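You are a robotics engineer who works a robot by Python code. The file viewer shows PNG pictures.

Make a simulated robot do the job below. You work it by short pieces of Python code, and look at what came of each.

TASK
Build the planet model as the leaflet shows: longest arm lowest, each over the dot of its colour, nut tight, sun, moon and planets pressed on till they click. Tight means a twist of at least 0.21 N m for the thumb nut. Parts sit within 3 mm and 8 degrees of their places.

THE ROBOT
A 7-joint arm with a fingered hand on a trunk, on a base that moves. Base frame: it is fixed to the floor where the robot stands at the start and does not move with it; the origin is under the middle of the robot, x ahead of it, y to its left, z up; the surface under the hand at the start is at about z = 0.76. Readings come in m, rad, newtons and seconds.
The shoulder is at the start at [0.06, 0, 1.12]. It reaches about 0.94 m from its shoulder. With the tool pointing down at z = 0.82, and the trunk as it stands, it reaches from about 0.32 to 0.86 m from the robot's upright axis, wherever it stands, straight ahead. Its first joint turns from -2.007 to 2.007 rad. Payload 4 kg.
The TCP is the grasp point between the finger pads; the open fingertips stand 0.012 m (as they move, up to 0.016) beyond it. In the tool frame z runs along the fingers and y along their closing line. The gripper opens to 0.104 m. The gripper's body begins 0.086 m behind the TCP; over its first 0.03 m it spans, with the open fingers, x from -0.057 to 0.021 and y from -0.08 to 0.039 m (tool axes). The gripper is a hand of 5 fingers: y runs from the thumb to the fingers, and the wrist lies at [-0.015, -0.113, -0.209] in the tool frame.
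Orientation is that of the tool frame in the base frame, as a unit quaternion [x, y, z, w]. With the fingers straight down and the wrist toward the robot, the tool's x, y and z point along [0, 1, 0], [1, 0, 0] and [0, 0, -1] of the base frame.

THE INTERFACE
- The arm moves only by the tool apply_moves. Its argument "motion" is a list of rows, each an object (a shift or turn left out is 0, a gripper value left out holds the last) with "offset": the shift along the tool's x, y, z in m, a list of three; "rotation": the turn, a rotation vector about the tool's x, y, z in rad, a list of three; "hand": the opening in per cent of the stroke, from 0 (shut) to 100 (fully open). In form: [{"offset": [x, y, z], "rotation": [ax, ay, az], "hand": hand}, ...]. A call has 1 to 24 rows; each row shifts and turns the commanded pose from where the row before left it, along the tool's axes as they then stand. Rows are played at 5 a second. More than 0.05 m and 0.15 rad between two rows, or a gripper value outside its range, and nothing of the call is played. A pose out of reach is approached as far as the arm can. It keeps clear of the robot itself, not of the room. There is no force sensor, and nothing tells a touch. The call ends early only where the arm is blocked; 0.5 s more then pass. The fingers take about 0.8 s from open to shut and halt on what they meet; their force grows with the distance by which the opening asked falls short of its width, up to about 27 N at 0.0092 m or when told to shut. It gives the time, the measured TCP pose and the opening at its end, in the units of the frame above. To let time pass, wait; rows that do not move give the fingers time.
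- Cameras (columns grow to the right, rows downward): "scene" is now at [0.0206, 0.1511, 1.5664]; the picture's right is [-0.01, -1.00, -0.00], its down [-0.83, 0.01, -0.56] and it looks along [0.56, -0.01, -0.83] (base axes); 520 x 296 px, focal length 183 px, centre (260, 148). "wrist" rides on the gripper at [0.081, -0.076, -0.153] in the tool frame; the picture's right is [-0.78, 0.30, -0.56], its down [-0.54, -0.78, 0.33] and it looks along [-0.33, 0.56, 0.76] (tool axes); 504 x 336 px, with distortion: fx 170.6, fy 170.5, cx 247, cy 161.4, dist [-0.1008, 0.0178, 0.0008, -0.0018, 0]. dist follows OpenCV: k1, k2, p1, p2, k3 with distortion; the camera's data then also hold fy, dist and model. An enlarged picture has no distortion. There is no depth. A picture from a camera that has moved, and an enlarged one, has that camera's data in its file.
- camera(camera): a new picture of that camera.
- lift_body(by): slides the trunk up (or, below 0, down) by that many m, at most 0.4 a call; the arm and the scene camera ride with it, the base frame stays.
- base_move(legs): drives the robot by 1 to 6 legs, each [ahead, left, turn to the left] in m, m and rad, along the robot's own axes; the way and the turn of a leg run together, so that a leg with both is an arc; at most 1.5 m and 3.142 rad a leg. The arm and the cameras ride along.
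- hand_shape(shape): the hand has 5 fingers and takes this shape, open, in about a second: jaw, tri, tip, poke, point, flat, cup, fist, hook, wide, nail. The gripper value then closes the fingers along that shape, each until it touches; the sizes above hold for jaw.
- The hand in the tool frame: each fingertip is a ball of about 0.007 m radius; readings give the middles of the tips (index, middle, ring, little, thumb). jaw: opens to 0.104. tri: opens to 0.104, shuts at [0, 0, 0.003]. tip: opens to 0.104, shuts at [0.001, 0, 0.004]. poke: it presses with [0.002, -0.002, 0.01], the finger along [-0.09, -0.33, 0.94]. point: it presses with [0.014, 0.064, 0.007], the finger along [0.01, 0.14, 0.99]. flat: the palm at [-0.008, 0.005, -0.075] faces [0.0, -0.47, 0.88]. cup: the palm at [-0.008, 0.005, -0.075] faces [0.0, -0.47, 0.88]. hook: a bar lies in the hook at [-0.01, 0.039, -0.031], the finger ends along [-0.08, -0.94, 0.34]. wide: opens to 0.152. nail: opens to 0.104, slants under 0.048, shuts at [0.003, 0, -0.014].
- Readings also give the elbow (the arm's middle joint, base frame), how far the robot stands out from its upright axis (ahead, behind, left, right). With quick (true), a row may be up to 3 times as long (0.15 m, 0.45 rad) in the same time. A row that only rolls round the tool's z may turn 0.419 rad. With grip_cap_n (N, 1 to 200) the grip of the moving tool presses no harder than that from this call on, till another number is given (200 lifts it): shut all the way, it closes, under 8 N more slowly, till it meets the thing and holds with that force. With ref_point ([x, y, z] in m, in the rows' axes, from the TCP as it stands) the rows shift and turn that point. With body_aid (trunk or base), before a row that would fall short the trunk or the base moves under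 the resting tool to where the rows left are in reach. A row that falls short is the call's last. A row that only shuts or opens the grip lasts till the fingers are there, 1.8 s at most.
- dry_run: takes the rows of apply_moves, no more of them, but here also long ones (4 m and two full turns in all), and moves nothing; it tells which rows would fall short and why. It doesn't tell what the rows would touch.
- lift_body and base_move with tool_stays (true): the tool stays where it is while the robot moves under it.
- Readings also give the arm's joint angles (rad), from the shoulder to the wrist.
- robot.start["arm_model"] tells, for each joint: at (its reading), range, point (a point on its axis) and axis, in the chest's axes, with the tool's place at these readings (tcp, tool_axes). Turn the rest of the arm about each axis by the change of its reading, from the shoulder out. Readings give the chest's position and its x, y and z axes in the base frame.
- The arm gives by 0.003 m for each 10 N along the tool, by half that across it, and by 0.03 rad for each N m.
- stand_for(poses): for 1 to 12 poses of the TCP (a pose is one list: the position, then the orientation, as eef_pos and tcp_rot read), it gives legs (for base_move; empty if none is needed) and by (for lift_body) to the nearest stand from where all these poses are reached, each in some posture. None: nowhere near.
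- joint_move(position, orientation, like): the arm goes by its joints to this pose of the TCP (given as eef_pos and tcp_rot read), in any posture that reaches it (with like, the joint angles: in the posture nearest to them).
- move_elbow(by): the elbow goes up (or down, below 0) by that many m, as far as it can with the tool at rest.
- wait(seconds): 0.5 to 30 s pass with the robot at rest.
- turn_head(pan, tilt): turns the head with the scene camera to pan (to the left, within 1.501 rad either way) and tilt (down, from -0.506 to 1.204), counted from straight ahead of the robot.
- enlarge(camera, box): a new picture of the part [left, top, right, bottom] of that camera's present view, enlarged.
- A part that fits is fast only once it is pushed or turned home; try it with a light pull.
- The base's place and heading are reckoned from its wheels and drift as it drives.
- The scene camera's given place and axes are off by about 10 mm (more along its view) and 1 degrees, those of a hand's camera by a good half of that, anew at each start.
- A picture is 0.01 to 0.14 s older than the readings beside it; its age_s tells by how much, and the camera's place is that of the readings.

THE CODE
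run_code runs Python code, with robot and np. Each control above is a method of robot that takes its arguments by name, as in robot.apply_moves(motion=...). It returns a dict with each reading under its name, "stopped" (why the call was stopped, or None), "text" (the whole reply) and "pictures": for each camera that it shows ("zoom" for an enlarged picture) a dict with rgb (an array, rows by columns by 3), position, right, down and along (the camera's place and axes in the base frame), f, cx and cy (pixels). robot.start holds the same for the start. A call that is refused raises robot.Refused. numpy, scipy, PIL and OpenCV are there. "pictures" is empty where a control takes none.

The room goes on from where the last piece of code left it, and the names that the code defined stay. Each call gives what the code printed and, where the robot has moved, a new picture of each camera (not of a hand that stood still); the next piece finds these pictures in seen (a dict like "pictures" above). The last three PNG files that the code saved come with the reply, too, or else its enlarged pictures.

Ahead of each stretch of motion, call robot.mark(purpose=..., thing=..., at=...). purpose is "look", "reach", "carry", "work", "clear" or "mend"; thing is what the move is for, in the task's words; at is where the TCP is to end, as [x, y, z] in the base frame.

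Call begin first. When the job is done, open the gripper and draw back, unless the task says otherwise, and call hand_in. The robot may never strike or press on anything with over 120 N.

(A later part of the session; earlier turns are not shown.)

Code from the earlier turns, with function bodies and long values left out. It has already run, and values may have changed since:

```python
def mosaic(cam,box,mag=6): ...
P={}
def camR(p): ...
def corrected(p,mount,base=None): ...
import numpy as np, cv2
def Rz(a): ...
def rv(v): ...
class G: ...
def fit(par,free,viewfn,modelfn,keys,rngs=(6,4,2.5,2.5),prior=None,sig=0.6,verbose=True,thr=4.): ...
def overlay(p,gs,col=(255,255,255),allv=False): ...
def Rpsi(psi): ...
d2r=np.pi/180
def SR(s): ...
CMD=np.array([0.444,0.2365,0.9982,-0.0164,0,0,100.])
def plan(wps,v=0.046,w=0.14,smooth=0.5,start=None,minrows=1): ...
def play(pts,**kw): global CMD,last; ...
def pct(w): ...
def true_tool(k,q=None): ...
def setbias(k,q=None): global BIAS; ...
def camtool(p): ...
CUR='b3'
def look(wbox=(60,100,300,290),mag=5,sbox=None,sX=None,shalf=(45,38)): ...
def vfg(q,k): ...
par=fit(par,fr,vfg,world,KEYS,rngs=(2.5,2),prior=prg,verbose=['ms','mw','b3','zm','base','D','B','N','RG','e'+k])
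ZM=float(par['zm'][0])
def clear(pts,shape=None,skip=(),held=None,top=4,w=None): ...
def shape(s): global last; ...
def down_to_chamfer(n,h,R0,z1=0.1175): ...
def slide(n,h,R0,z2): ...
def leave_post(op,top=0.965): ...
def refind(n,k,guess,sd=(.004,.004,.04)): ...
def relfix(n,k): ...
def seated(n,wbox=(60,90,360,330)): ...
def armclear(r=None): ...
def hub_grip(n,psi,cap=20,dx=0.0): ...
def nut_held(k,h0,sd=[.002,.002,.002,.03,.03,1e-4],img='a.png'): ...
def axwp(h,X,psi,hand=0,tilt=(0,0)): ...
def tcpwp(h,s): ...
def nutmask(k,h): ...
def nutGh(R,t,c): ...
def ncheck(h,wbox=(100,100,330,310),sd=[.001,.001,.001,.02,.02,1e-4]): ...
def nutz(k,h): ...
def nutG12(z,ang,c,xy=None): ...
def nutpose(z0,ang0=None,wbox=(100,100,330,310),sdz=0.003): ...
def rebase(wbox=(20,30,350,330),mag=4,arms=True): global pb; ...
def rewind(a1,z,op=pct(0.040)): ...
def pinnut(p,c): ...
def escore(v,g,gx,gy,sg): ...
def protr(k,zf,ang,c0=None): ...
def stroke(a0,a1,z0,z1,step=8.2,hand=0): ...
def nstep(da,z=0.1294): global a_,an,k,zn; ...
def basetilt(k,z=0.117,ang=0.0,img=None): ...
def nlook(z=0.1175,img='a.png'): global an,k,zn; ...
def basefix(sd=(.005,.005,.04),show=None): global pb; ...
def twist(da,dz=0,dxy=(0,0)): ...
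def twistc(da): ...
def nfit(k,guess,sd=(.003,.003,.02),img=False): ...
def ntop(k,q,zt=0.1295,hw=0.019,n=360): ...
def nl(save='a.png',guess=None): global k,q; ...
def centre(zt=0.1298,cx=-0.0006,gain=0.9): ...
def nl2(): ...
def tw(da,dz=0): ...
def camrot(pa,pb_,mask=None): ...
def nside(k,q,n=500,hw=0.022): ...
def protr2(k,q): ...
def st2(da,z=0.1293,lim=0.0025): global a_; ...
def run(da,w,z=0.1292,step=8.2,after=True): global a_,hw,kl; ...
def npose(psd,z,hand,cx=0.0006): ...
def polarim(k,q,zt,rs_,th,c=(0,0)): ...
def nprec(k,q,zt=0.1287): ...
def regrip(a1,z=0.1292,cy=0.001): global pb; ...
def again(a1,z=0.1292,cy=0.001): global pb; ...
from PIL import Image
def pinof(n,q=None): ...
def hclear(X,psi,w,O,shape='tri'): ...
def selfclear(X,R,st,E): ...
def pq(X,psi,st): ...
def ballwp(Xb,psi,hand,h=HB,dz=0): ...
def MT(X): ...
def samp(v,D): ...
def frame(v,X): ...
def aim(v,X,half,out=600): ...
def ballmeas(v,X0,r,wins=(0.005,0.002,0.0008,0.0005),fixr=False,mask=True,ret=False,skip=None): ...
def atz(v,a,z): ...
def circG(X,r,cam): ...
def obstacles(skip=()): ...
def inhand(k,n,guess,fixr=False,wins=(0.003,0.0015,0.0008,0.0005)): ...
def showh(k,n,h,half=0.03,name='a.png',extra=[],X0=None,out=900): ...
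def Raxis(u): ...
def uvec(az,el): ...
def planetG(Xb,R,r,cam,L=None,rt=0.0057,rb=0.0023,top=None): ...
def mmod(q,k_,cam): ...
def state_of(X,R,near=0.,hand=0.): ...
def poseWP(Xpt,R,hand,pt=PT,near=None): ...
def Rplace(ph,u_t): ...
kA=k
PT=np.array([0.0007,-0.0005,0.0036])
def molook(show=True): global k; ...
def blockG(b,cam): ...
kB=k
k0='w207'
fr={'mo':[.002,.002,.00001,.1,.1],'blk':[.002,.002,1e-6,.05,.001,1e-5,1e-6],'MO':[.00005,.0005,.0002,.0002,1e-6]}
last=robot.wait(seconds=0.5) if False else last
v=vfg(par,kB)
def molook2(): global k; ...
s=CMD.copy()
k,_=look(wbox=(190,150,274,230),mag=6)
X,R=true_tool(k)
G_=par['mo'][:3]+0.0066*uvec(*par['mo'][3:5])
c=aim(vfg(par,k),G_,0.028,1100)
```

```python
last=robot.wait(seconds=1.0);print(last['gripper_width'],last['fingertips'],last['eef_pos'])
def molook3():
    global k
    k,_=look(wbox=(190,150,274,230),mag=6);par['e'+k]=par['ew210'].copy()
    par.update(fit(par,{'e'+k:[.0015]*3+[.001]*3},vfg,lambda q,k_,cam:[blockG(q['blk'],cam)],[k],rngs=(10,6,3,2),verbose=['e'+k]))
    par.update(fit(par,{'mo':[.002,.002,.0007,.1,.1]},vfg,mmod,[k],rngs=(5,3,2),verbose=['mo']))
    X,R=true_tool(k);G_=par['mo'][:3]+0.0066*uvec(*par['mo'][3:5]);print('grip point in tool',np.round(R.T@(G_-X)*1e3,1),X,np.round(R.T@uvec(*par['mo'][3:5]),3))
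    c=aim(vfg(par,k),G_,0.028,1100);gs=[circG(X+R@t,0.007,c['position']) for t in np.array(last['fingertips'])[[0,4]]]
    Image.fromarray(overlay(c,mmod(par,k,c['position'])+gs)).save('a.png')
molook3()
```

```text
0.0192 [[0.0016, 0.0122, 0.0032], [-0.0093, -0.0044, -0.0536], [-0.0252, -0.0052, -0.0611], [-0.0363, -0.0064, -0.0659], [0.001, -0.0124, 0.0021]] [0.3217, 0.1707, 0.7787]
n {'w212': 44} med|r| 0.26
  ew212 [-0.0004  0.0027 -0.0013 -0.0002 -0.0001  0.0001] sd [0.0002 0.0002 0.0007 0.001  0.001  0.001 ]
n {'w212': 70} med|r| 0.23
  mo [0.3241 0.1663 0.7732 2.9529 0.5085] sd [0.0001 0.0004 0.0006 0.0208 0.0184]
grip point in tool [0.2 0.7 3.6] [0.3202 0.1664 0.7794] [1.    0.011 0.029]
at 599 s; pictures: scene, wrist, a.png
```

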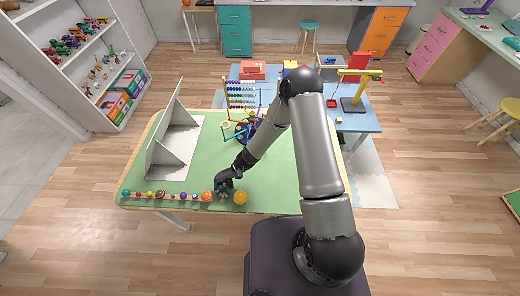

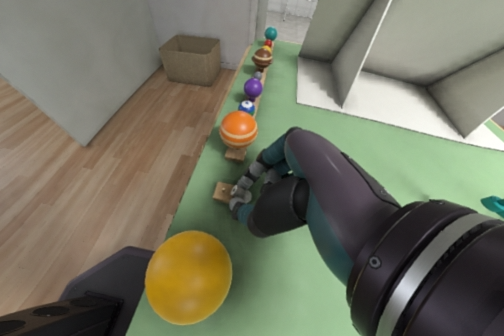

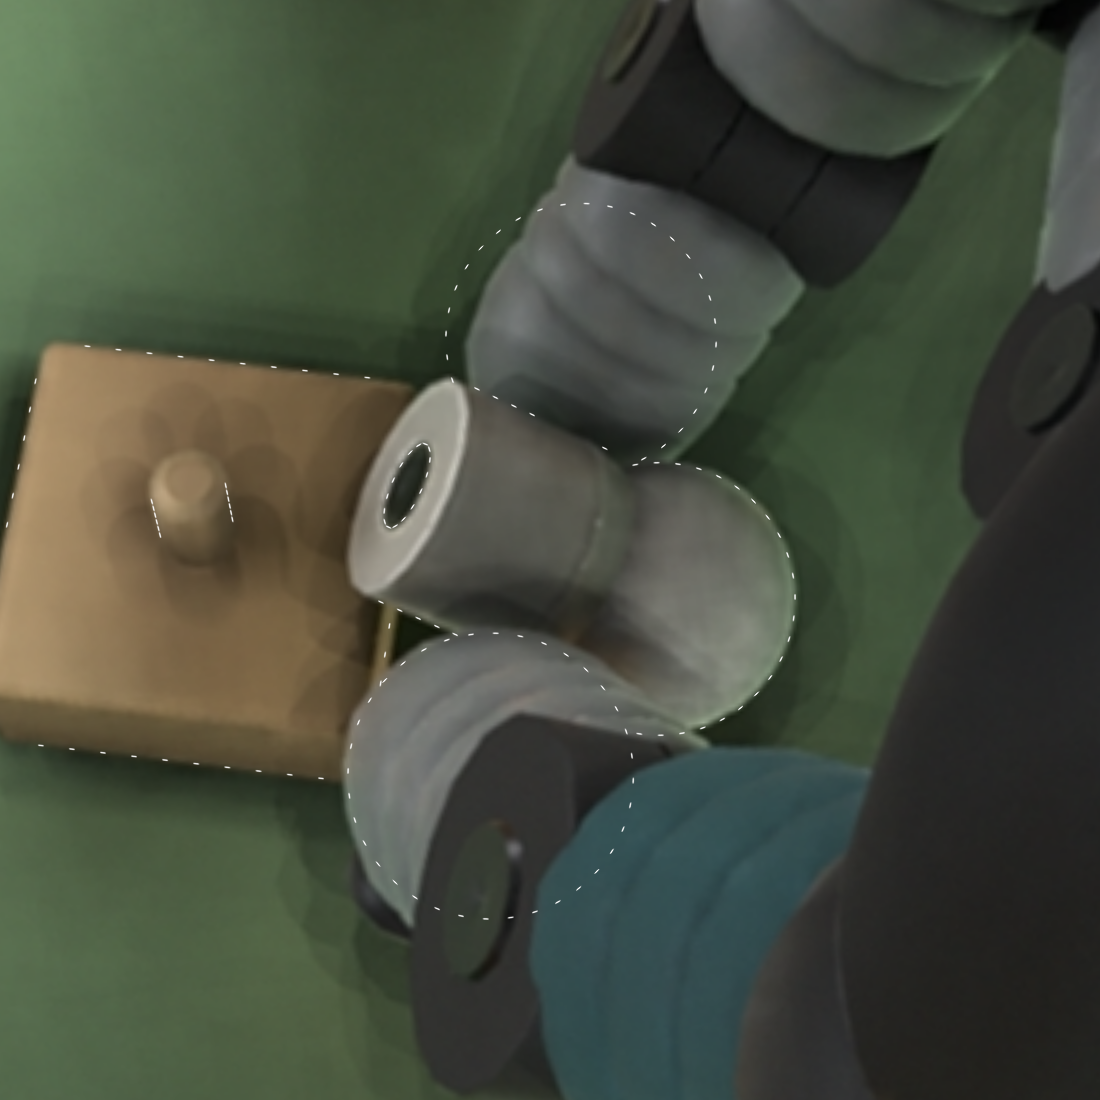

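```python
u=CMD.copy();u[:3]+=[0.010,0,0.030]
robot.mark(purpose='carry',thing='moon',at=[0.56,0.068,0.935])
play(plan([u],v=0.012,smooth=0.35));print(last['fingertips'])
par['hm']=np.array([-0.0064,0.0006,0.0034,0.011,0.029])  # ball middle in the tool frame; axis azimuth, elevation (tool axes)
def toolview(q,k_):
    p=camtool(P[k_]);p['mask']=None;p.pop('mask');return p
def heldmod(q,k_,cam): return [planetG(q['hm'],Raxis(uvec(*q['hm'][3:5])),q['MO'][0],cam,*q['MO'][1:])]
def heldfit(k,sd=[.002,.002,.002,.15,.15],name='a.png',half=0.025):
    par.update(fit(par,{'hm':sd},toolview,heldmod,[k],rngs=(6,4,3,2),verbose=['hm']))
    c=aim(toolview(par,k),par['hm'][:3]+[0.008,0,0],half,1000);Image.fromarray(overlay(c,heldmod(par,k,c['position']))).save(name)
k,_=look(wbox=(190,150,274,230),mag=6);heldfit(k)
```

```text
t 600.2 rows 4 meas-cmd mm [1.2 2.7 0.3] mrad [-10.   4.   2.] w 0.0001 q [-0.18, 1.025, 0.34, 1.855, -2.101, -0.618, 1.332] ["joints allow a turn about the tool's z of: [1.047, -5.061]"] 
[[0.0025, 0.0051, 0.0038], [-0.0091, -0.0038, -0.0466], [-0.0246, -0.0064, -0.0558], [-0.0363, -0.0077, -0.0618], [-0.0003, -0.0092, 0.0031]]
n {'w213': 15} med|r| 0.60
  hm [-0.0062  0.0007  0.0033 -0.0532  0.0476] sd [0.001  0.0008 0.0016 0.0503 0.1122]
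at 600 s; pictures: scene, wrist, a.png
```

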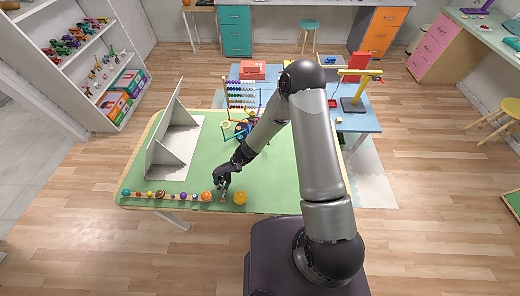

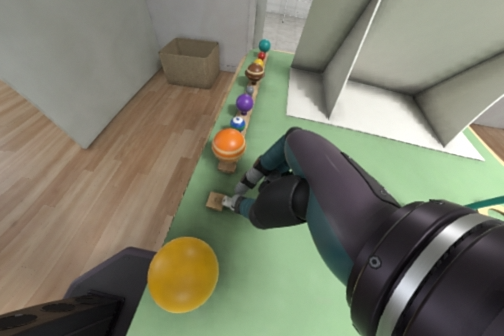

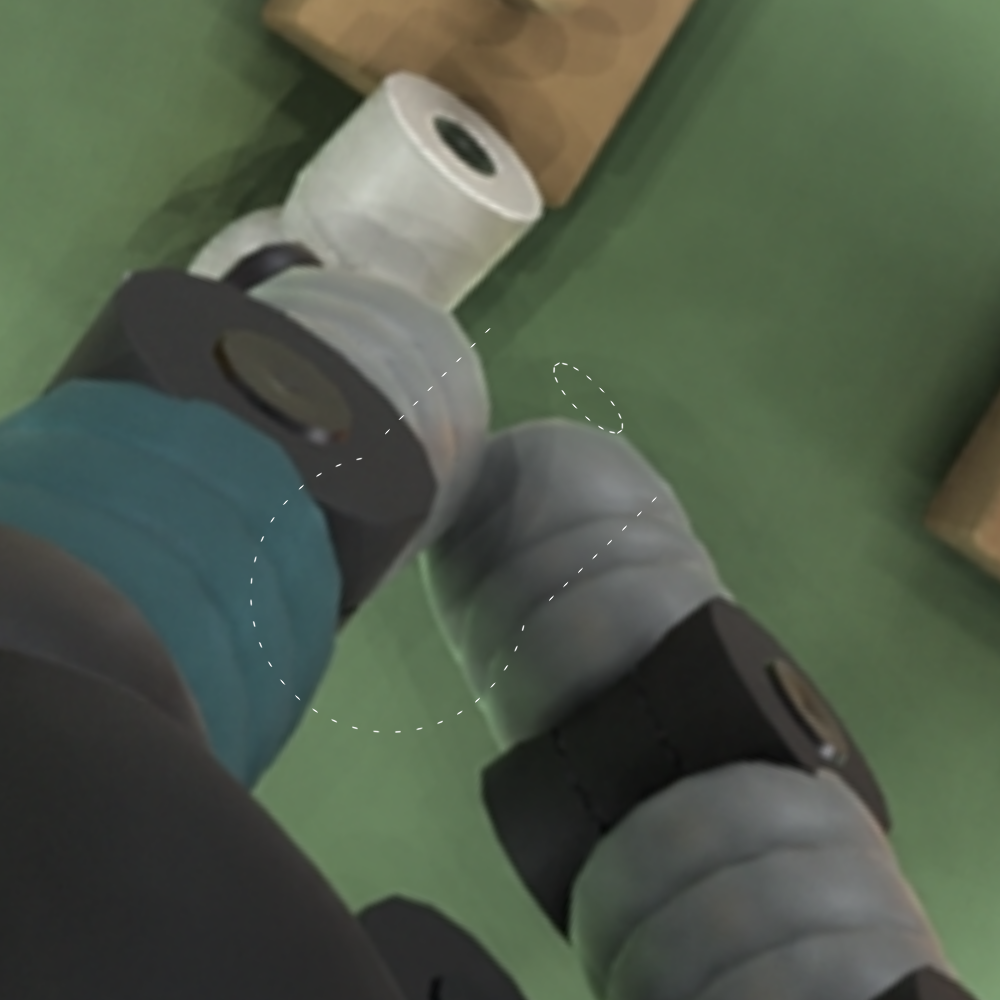

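```python
par['e'+k]=np.zeros(6);P[k]['mask']=P[k]['mask']
par.update(fit(par,{'e'+k:[.002]*3+[.001]*3},vfg,lambda q,k_,cam:[blockG(q['blk'],cam)],[k],rngs=(16,10,6,3,2),verbose=['e'+k]))
par.update(fit(par,{'mo':[.002,.002,.00001,.1,.1]},vfg,mmod,[k],rngs=(5,3,2),verbose=['mo']))
c=aim(vfg(par,k),par['mo'][:3]-[.01,0,0],0.028,1000);Image.fromarray(overlay(c,mmod(par,k,c['position']))).save('a.png');setbias(k)
```

```text
n {'w213': 52} med|r| 0.22
  ew213 [ 0.0003  0.0009  0.0003 -0.     -0.     -0.    ] sd [0.0003 0.0003 0.0007 0.001  0.001  0.001 ]
n {'w213': 80} med|r| 0.13
  mo [0.3244 0.1667 0.7732 3.0324 0.4752] sd [0.0001 0.0001 0.     0.0176 0.0267]
BIAS mm [ 0.3 -0.3 -0.2] mrad [-8.8  4.4  2.7]
at 600 s; pictures: a.png
```

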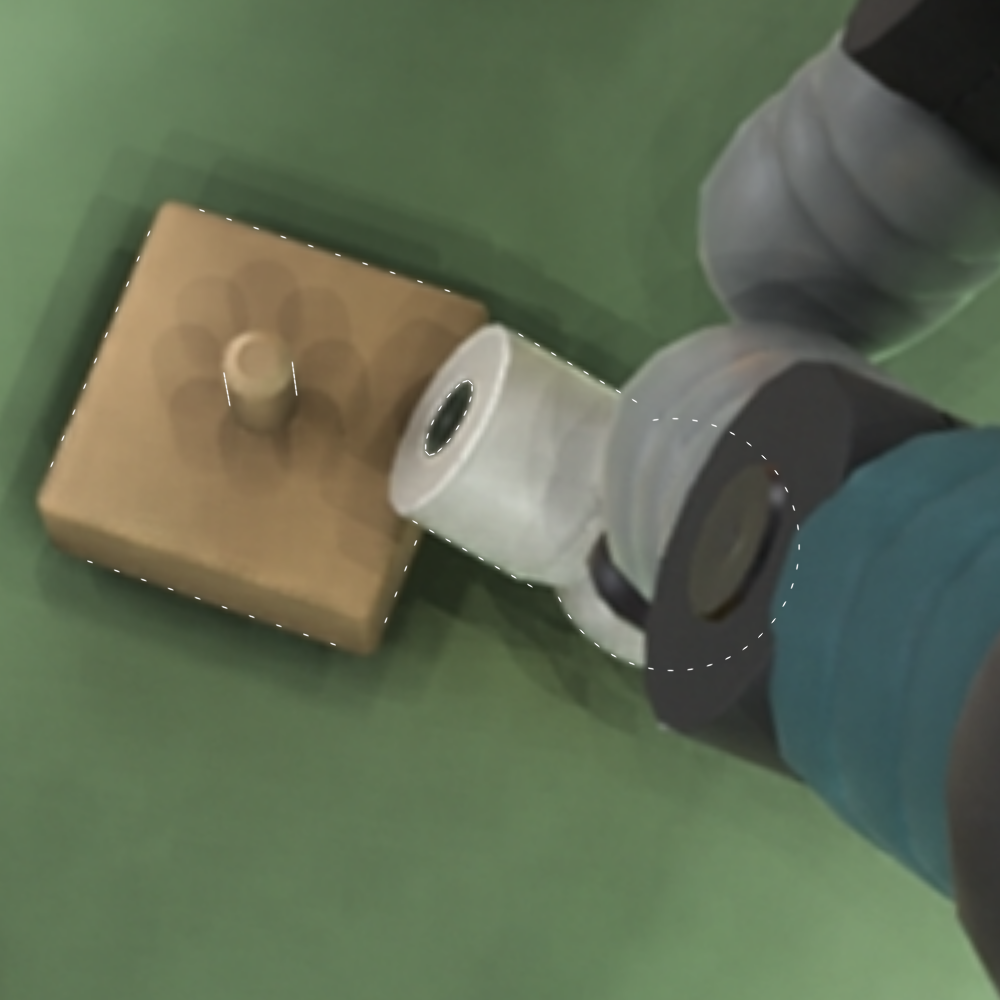

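```python
def mogrip():
    u_=uvec(*par['mo'][3:5]);n_=np.array([0,0,1.])-u_*u_[2];n_/=np.linalg.norm(n_);return par['mo'][:3]+0.0088*u_+0.0016*n_
Rp=Rpsi(84*d2r);Rp=rv(Rp[:,1]*30*d2r)@Rp;Gp=mogrip();print(Gp,Gp[2]-ZM)
robot.mark(purpose='mend',thing='moon',at=[float(x) for x in Gp])
op=pct(0.022);gr=poseWP(Gp,Rp,op);pre=poseWP(Gp-0.020*Rp[:,2],Rp,op);o=CMD.copy();o[6]=op
pts=np.vstack([CMD,(o+pre)/2,plan([gr],start=pre,v=0.009,smooth=0.35)]);pts[1,6]=op;play(pts);print(last['fingertips'])
def molook3():
    global k
    k,_=look(wbox=(190,150,274,230),mag=6)
    par.update(fit(par,{'e'+k:[.0015]*3+[.001]*3},vfg,lambda q,k_,cam:[blockG(q['blk'],cam)],[k],rngs=(20,12,6,3,2),verbose=False))
    par.update(fit(par,{'e'+k:[.0015]*3+[.001]*3,'mo':[.001,.001,.0003,.1,.1]},vfg,mmod,[k],rngs=(5,3,2),verbose=['e'+k,'mo']))
    X,R=true_tool(k);print('grip point in tool',np.round(R.T@(mogrip()-X)*1e3,1),'pinch height',np.round(((X+R@PT)[2]-ZM)*1e3,1),np.round(R.T@uvec(*par['mo'][3:5]),3))
    c=aim(vfg(par,k),mogrip(),0.028,1100);gs=[circG(X+R@t,0.007,c['position']) for t in np.array(last['fingertips'])[[0,4]]]
    Image.fromarray(overlay(c,mmod(par,k,c['position'])+gs)).save('a.png');return R.T@(mogrip()-X)
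gt=molook3()
```

```text
[0.3173 0.1675 0.7786] 0.012566888428477085
t 601.7 rows 5 meas-cmd mm [2.5 2.4 1.4] mrad [-12.   2.   6.] w 0.0191 q [-0.204, 1.093, 0.332, 1.827, -2.122, -0.609, 1.272] ["joints allow a turn about the tool's z of: [4.363, -5.061]"] 
[[-0.0003, 0.0177, 0.004], [-0.0091, -0.0038, -0.0466], [-0.0246, -0.0064, -0.0558], [-0.0363, -0.0077, -0.0618], [0.0006, -0.0188, 0.0028]]
n {'w214': 102} med|r| 0.23
  ew214 [-0.0003  0.0028 -0.0017 -0.0003 -0.0002 -0.    ] sd [0.0002 0.0002 0.0005 0.001  0.001  0.001 ]
  mo [0.3243 0.1667 0.7732 3.0369 0.4841] sd [0.0001 0.0001 0.0003 0.0092 0.0148]
grip point in tool [0.6 0.5 4.8] pinch height 13.7 [ 0.999 -0.002  0.044]
at 602 s; pictures: scene, wrist, a.png
```

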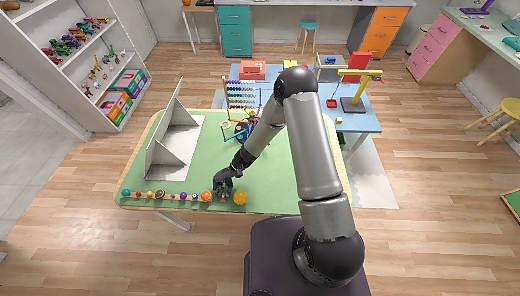

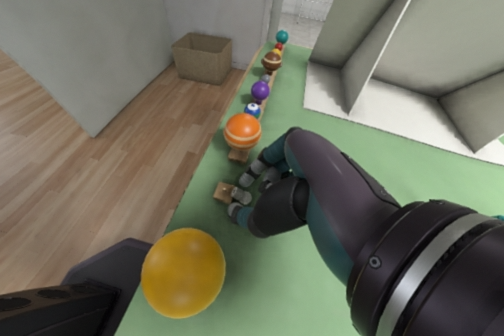

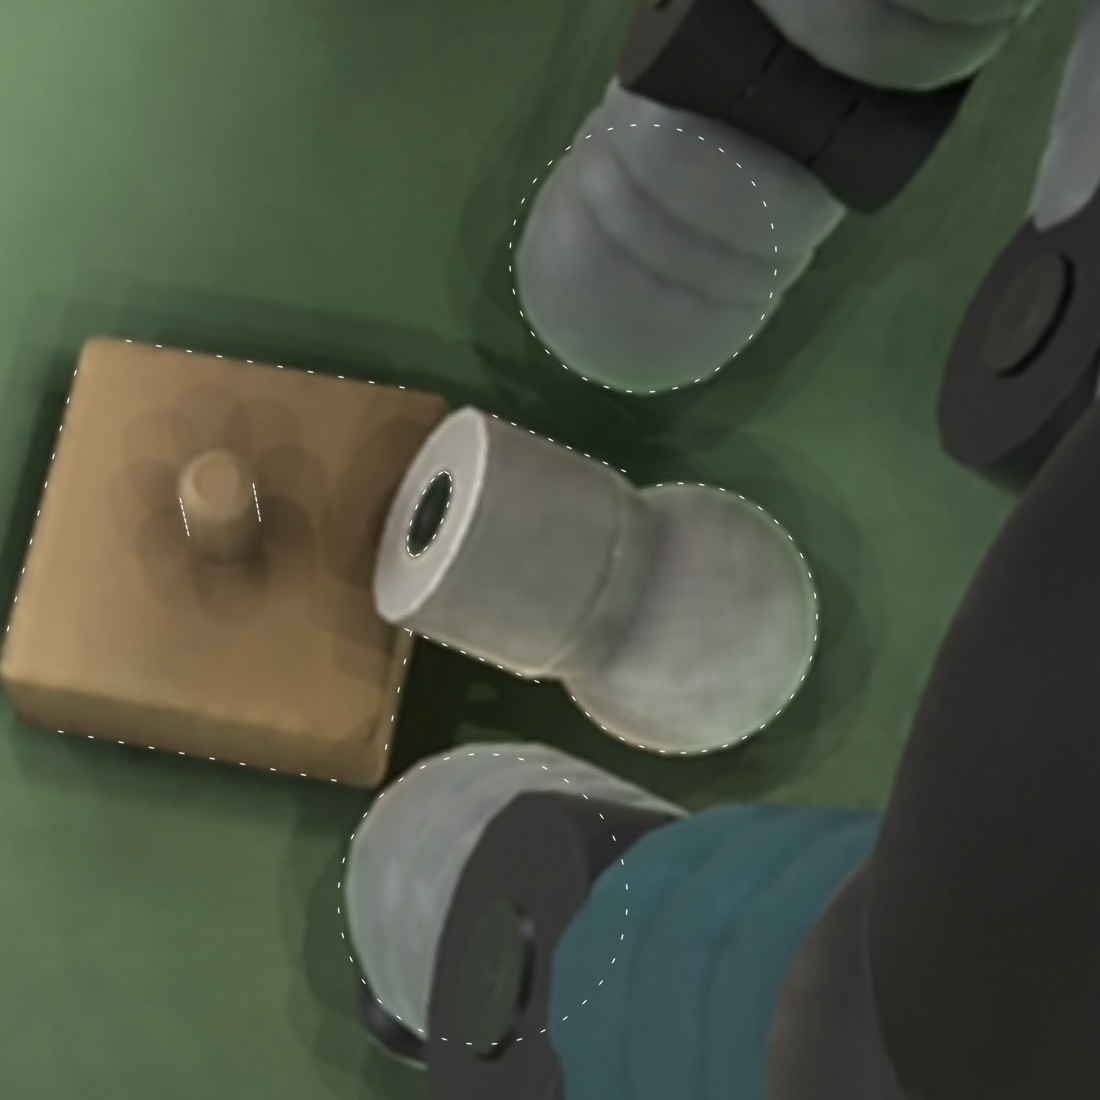

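```python
s=CMD.copy();s[:3]+=SR(CMD)@[0.0,0.0009,0.0011];c_=s.copy();c_[6]=0
play(np.vstack([CMD,s,s,c_,c_,c_,c_]),grip_cap_n=4);print(last['fingertips'])
gt=molook3()
```

```text
t 604.0 rows 6 meas-cmd mm [0.8 1.8 1.6] mrad [-14.   5.   8.] w 0.0 q [-0.206, 1.096, 0.333, 1.827, -2.119, -0.604, 1.269] ["joints allow a turn about the tool's z of: [4.363, -5.061]"] 
[[0.0018, 0.0068, 0.0041], [-0.0094, -0.0029, -0.0544], [-0.0257, -0.0063, -0.0611], [-0.0357, -0.0073, -0.0666], [-0.0017, -0.0081, 0.0036]]
n {'w215': 46} med|r| 0.17
  ew215 [-0.0011  0.0033 -0.0008 -0.0003 -0.0001 -0.0001] sd [0.0002 0.0002 0.0007 0.001  0.001  0.001 ]
  mo [0.3242 0.1665 0.7732 2.9744 0.4909] sd [0.0003 0.0006 0.0003 0.0444 0.0792]
grip point in tool [0.4 0.4 3.8] pinch height 13.0 [0.998 0.053 0.034]
at 605 s; pictures: scene, wrist, a.png
```

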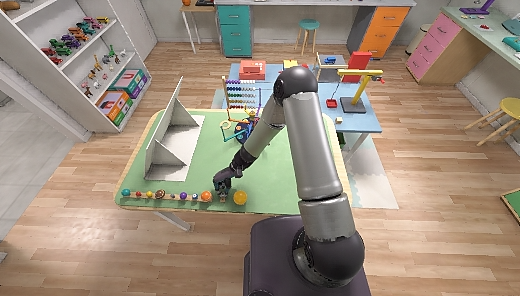

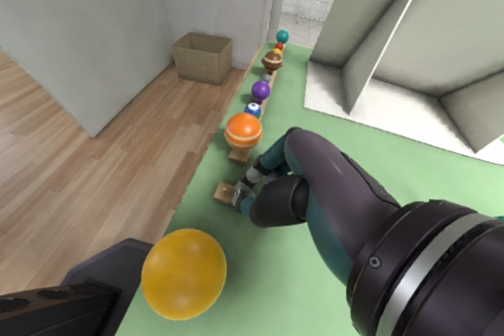

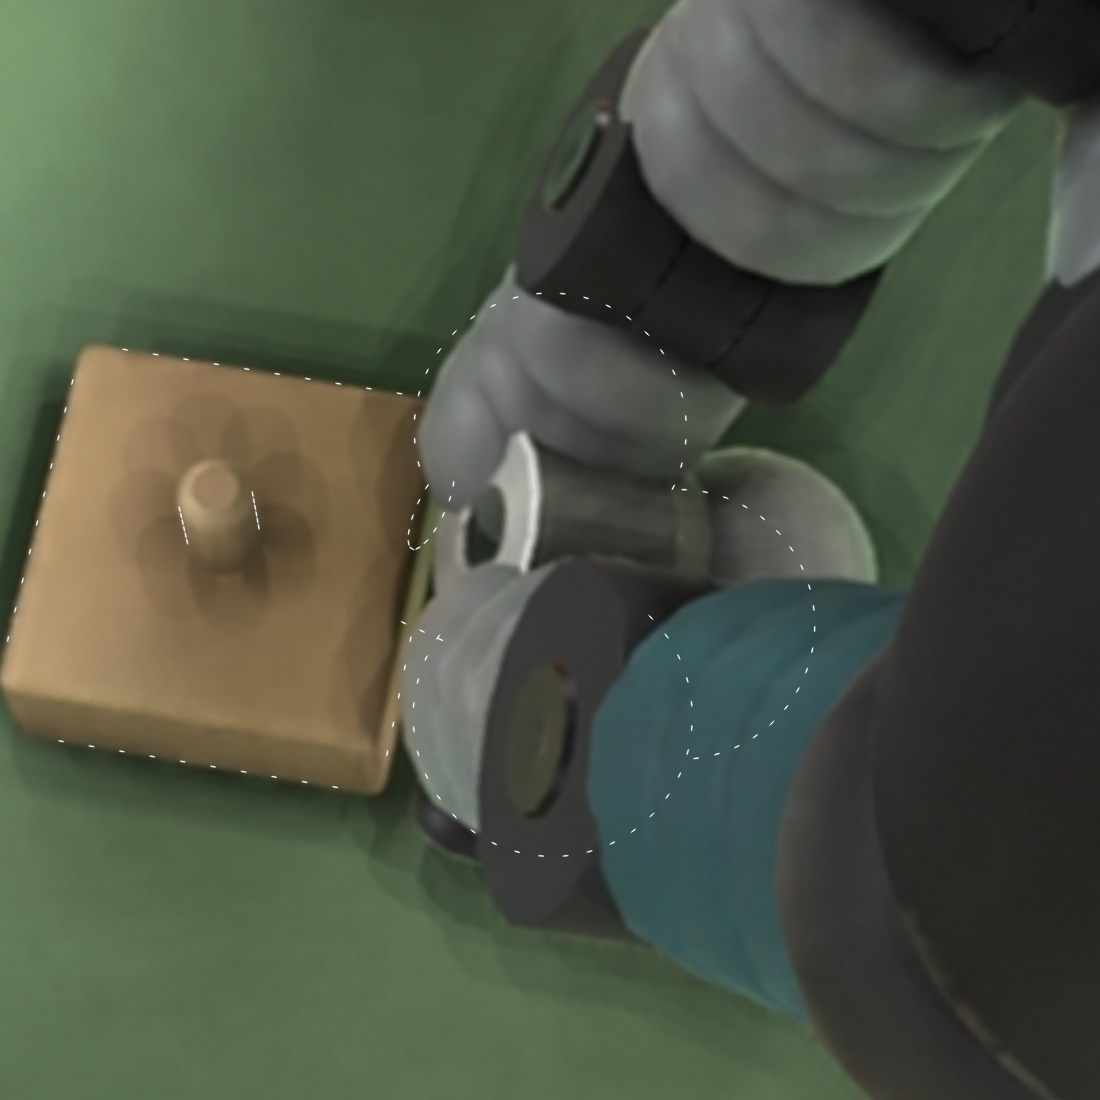

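```python
v=vfg(par,k);c=aim(v,par['mo'][:3]+[-0.002,0.001,0.004],0.018,1100);X,R=true_tool(k)
I=np.clip((c['rgb']/255)**0.7*255*1.2,0,255).astype(np.uint8);Image.fromarray(I).save('a.png')
S=mosaic('scene',(190,160,276,210),6);cs_=aim(corrected(S,par['ms'],par[CUR]),par['mo'][:3],0.05,900);Image.fromarray(cs_['rgb']).save('b.png')
```

```text
at 608 s; pictures: a.png, b.png
```

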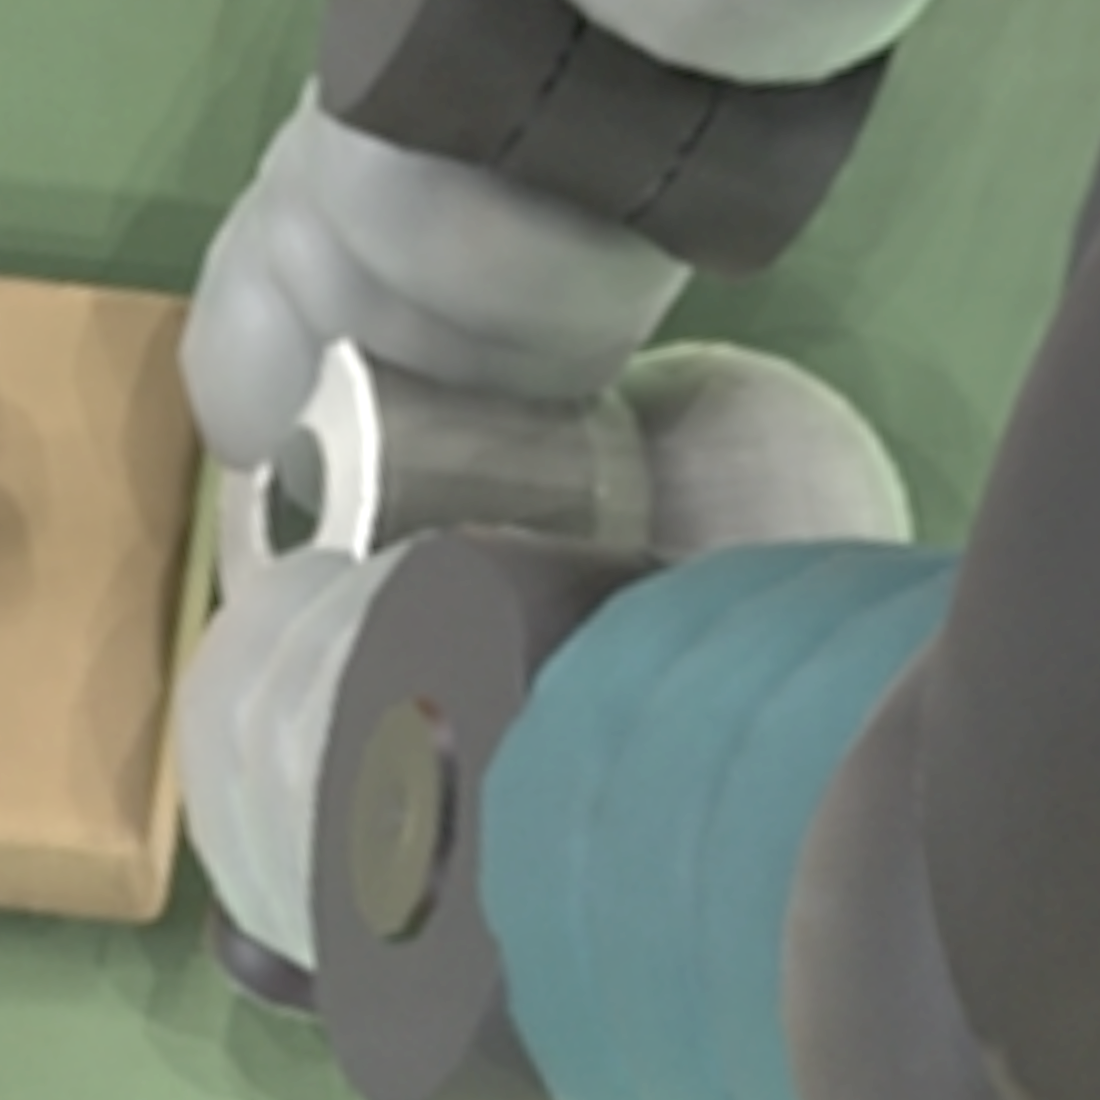

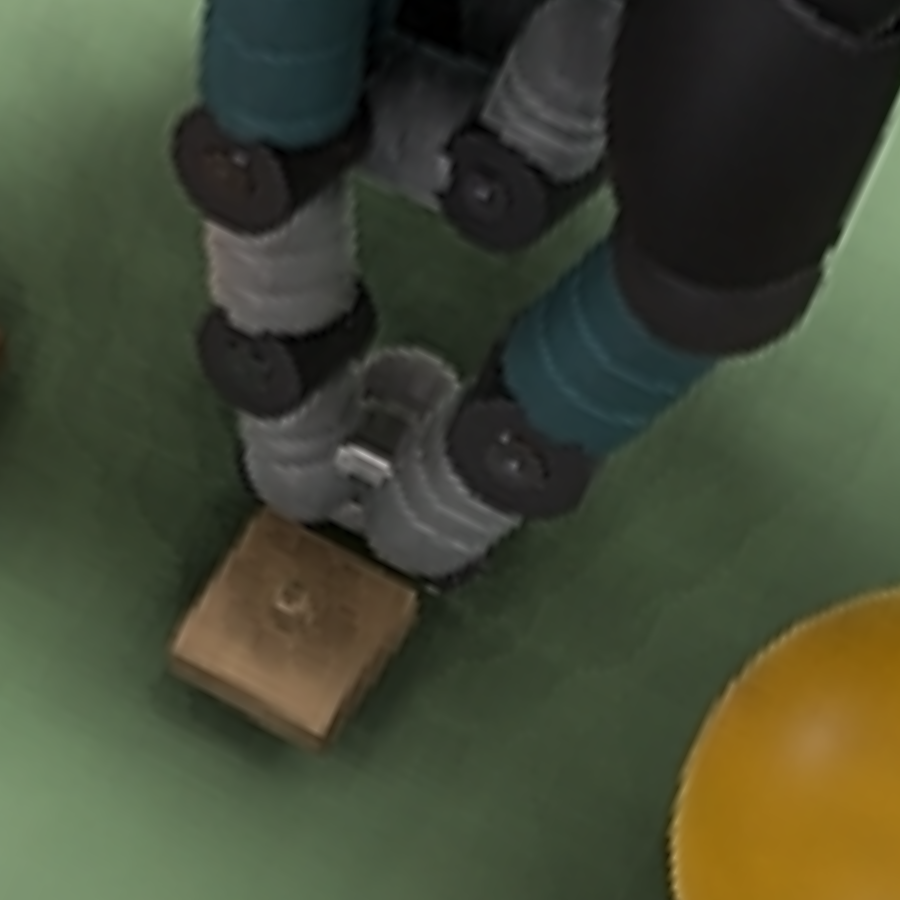

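```python
kp=k;k,_=look(wbox=(190,160,274,216),mag=6);par['e'+k]=par['e'+kp].copy()
c2=aim(vfg(par,k),par['mo'][:3]+[-0.002,0.001,0.004],0.018,850);c1=aim(vfg(par,kp),par['mo'][:3]+[-0.002,0.001,0.004],0.018,850)
Image.fromarray(np.clip((np.hstack([c1['rgb'],c2['rgb']])/255)**0.7*255*1.2,0,255).astype(np.uint8)).save('a.png')
```

```text
at 608 s; pictures: a.png
```

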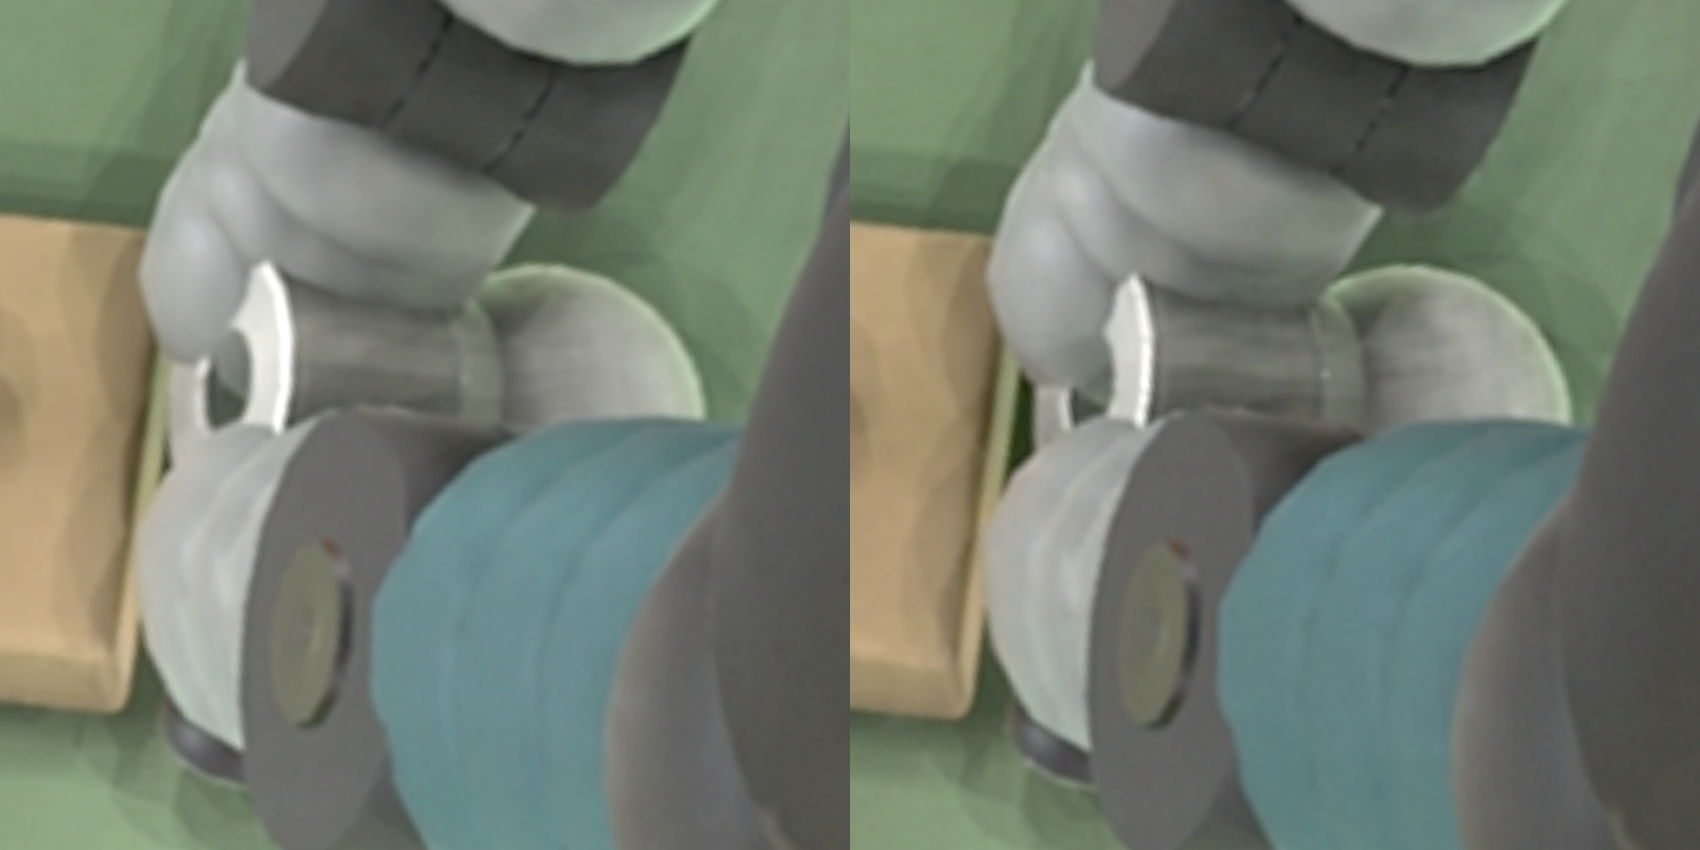

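```python
s=CMD.copy();s[6]=pct(0.006)
play(np.vstack([CMD,s,s]));print(last['fingertips'])
kp=k;k,_=look(wbox=(190,160,274,216),mag=6);par['e'+k]=par['e'+kp].copy()
c2=aim(vfg(par,k),par['mo'][:3]+[-0.002,0.001,0.004],0.018,850);c1=aim(vfg(par,kp),par['mo'][:3]+[-0.002,0.001,0.004],0.018,850)
Image.fromarray(np.clip((np.hstack([c1['rgb'],c2['rgb']])/255)**0.7*255*1.2,0,255).astype(np.uint8)).save('a.png')
```

```text
t 609.5 rows 2 meas-cmd mm [0.6 1.8 1.5] mrad [-12.   4.   6.] w 0.0039 q [-0.206, 1.096, 0.333, 1.827, -2.119, -0.604, 1.269] ["joints allow a turn about the tool's z of: [4.363, -5.061]"] 
[[0.0016, 0.0108, 0.0054], [-0.0094, -0.0029, -0.0544], [-0.0252, -0.0063, -0.0616], [-0.0359, -0.0073, -0.0663], [-0.0006, -0.0107, 0.003]]
at 610 s; pictures: scene, wrist, a.png
```

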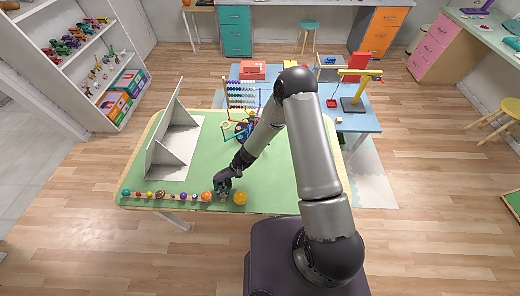

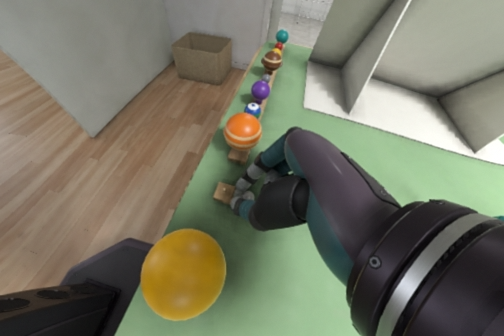

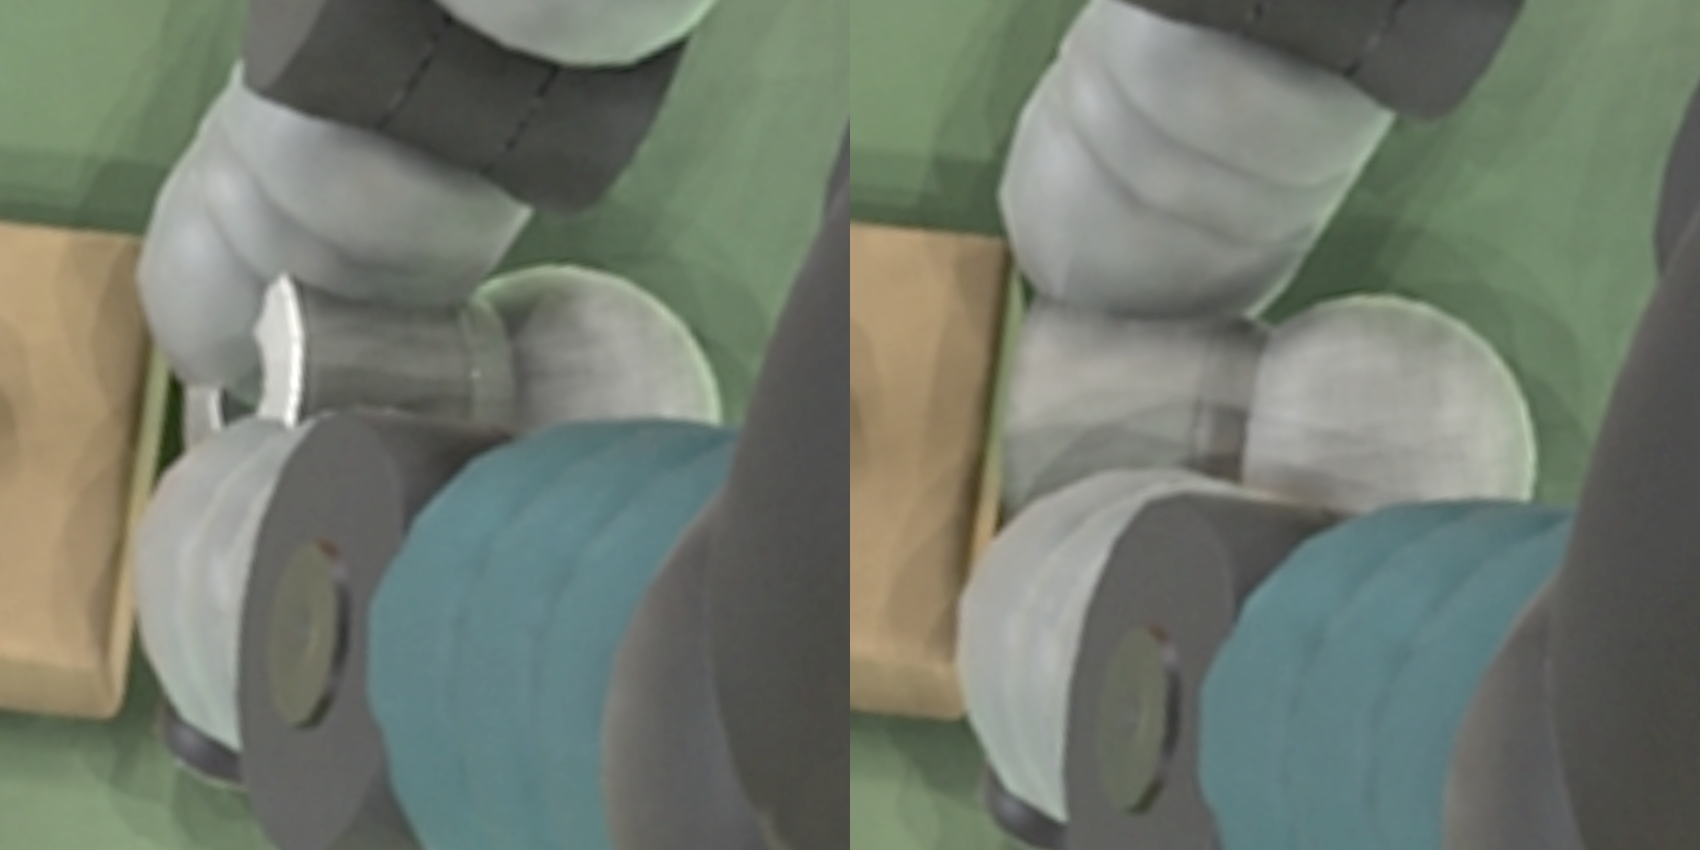

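```python
k,_=look(wbox=(190,150,274,230),mag=6);par['e'+k]=par['e'+kp].copy()
par.update(fit(par,{'e'+k:[.0015]*3+[.001]*3},vfg,lambda q,k_,cam:[blockG(q['blk'],cam)],[k],rngs=(10,6,3,2),verbose=['e'+k]))
v=vfg(par,k);a,d,ni=ballmeas(v,[0.3265,0.1672,0.7731],0.007,wins=(0.003,0.0015,0.0008,0.0005),mask=False,fixr=True);Xb=atz(v,a,ZM+0.007);print(Xb,ni)
ims=[]
for el in(-4,-15):
    par['mo']=np.r_[Xb,3.10,el*d2r];c=aim(v,Xb-[0.008,0,0],0.02,850);c['rgb']=np.clip((c['rgb']/255)**0.7*255*1.2,0,255).astype(np.uint8)
    g=G(Raxis(uvec(*par['mo'][3:5])),Xb,c['position']);g.circ([0,0,-.015],.0059,n=40);g.circ([0,0,-.007],.0059,n=40)
    ims.append(overlay(c,mmod(par,k,c['position'])+[g],allv=True))
Image.fromarray(np.hstack(ims)).save('a.png')
S=mosaic('scene',(190,160,276,210),6);cs_=aim(corrected(S,par['ms'],par[CUR]),par['mo'][:3],0.04,900);Image.fromarray(np.clip((cs_['rgb']/255)**0.7*255*1.2,0,255).astype(np.uint8)).save('b.png')
```

```text
n {'w218': 47} med|r| 0.25
  ew218 [-0.0006  0.003  -0.0006 -0.0002 -0.0001 -0.0001] sd [0.0002 0.0002 0.0006 0.001  0.001  0.001 ]
[0.3279 0.1686 0.7731] 67
at 615 s; pictures: a.png, b.png
```

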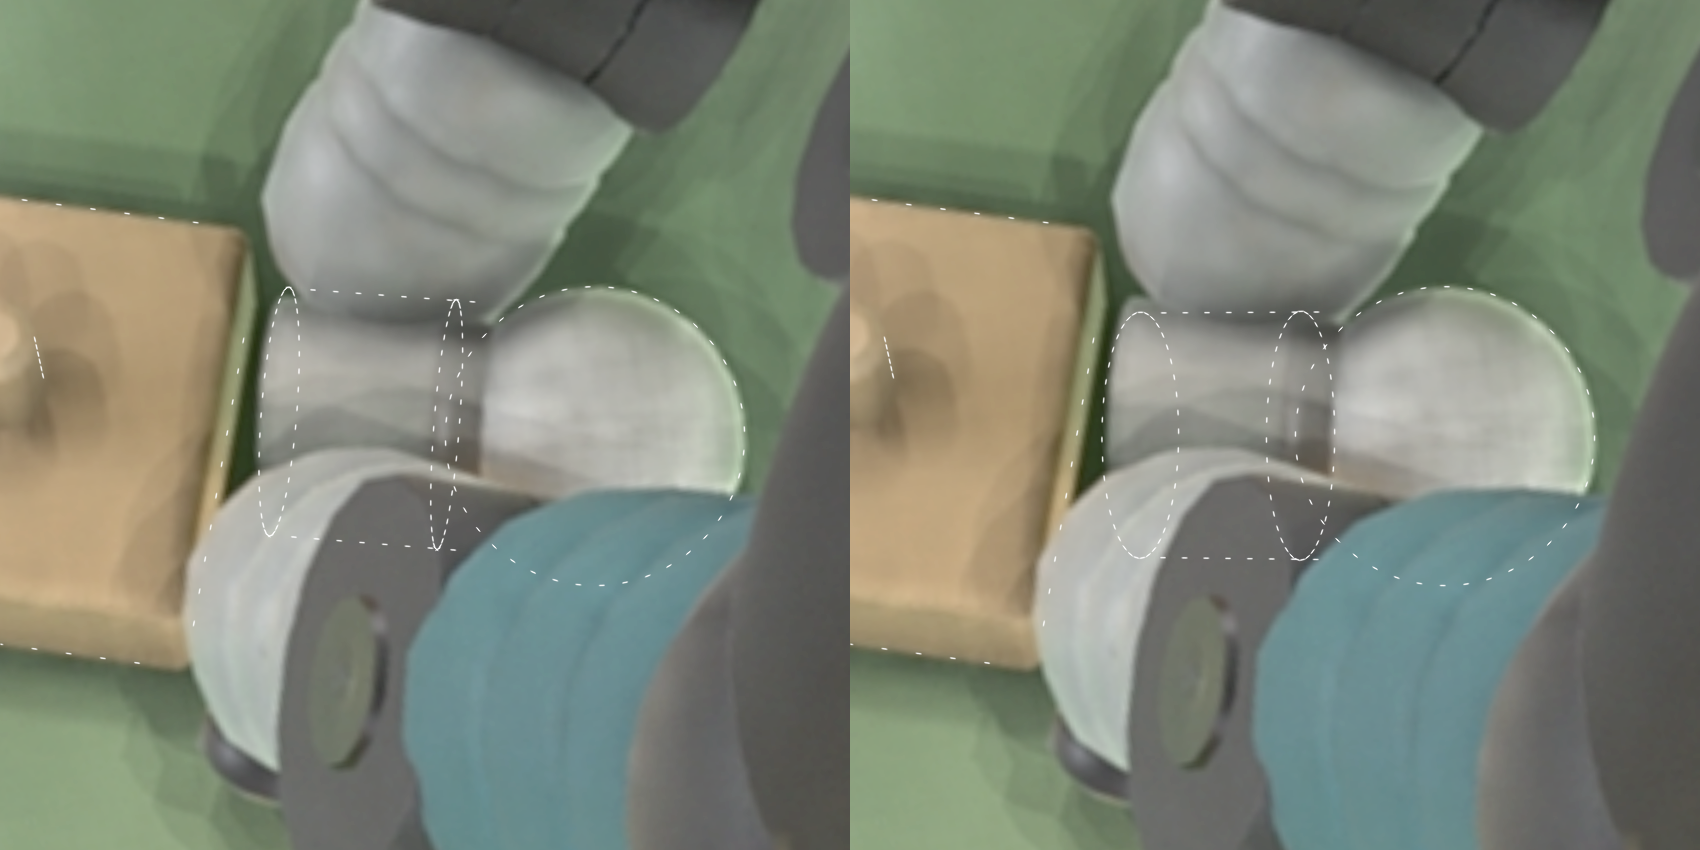

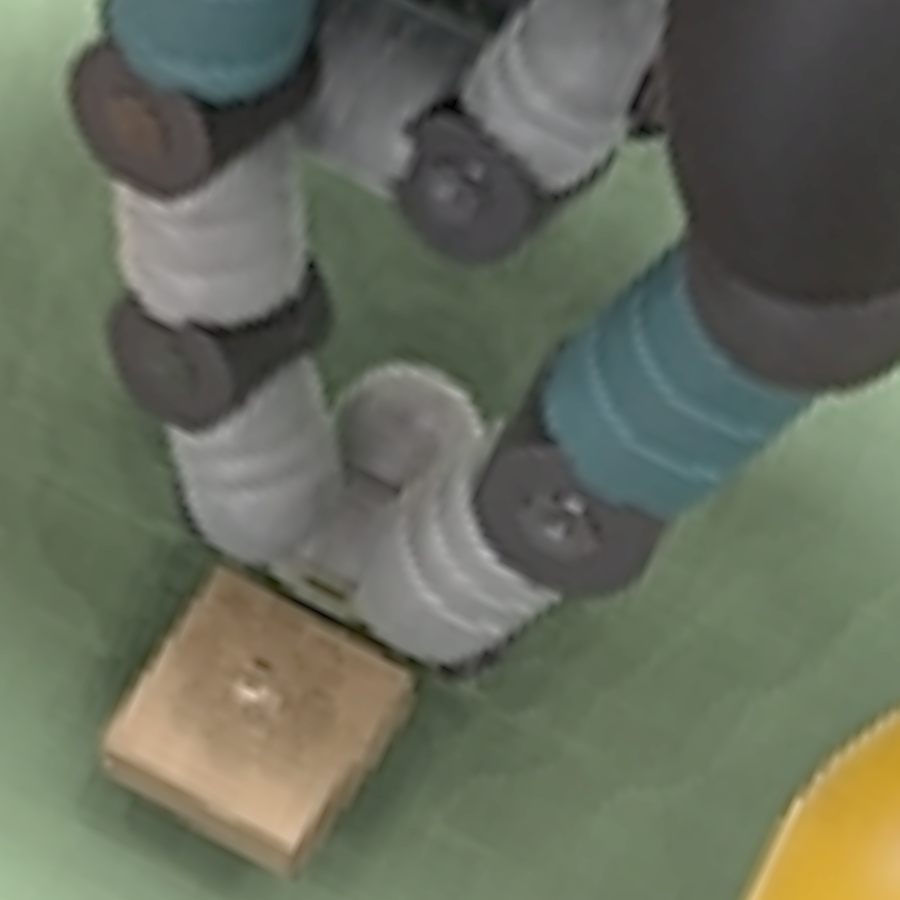

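```python
setbias(k)
o=CMD.copy();o[6]=pct(0.02);o[:3]+=[0.003,0,0.008]
Rn=Rpsi(88*d2r);u=poseWP([0.330,0.169,0.850],Rn,pct(0.03),pt=np.zeros(3));m=o.copy();m[:3]+=[0.008,0,0.03]
pts=plan([o,m,u],v=0.03,smooth=0.35);clear(pts,shape='tip');clear(np.vstack([u,u])+[0,0,0,0,0,0,70],shape='tip')
robot.mark(purpose='mend',thing='moon',at=[0.321,0.169,0.761])
play(pts);shape('nail');print(last['fingertips'])
k,_=look(wbox=(170,150,270,240),mag=6)
par.update(fit(par,{'e'+k:[.002]*3+[.001]*3},vfg,lambda q,k_,cam:[blockG(q['blk'],cam)],[k],rngs=(16,10,6,3,2),verbose=['e'+k]))
c=aim(vfg(par,k),par['mo'][:3]-[.01,0,0],0.035,1000);Image.fromarray(overlay(c,mmod(par,k,c['position']))).save('a.png')
```

```text
BIAS mm [ 0.5 -0.9  0.8] mrad [-10.4   4.8   5.5]
clear (6 rows): index-Jupiter 17mm@0.0; thumb-sun 24mm@1.0; curl-Jupiter 32mm@0.0; thumb-Jupiter 50mm@0.0
clear (1 rows): thumb-sun 18mm@0.0; index-Jupiter 20mm@0.0; index-Earth 60mm@0.0; curl-Jupiter 72mm@0.0
t 617.2 rows 6 meas-cmd mm [0.1 0.7 1.2] mrad [-3. -3.  2.] w 0.031 q [0.112, 0.955, 0.88, 2.143, -1.943, 0.11, 0.77] ["joints allow a turn about the tool's z of: [2.443, 0.0]"] 
[[0.0, 0.0572, 0.0033], [-0.0097, -0.003, -0.0477], [-0.0251, -0.0076, -0.0555], [-0.0358, -0.0085, -0.0625], [0.0001, -0.0595, 0.0018]]
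n {'w219': 49} med|r| 0.40
  ew219 [-0.0019  0.0011  0.0002 -0.0001 -0.0001 -0.    ] sd [0.0004 0.0003 0.0009 0.001  0.001  0.001 ]
at 619 s; pictures: scene, wrist, a.png
```

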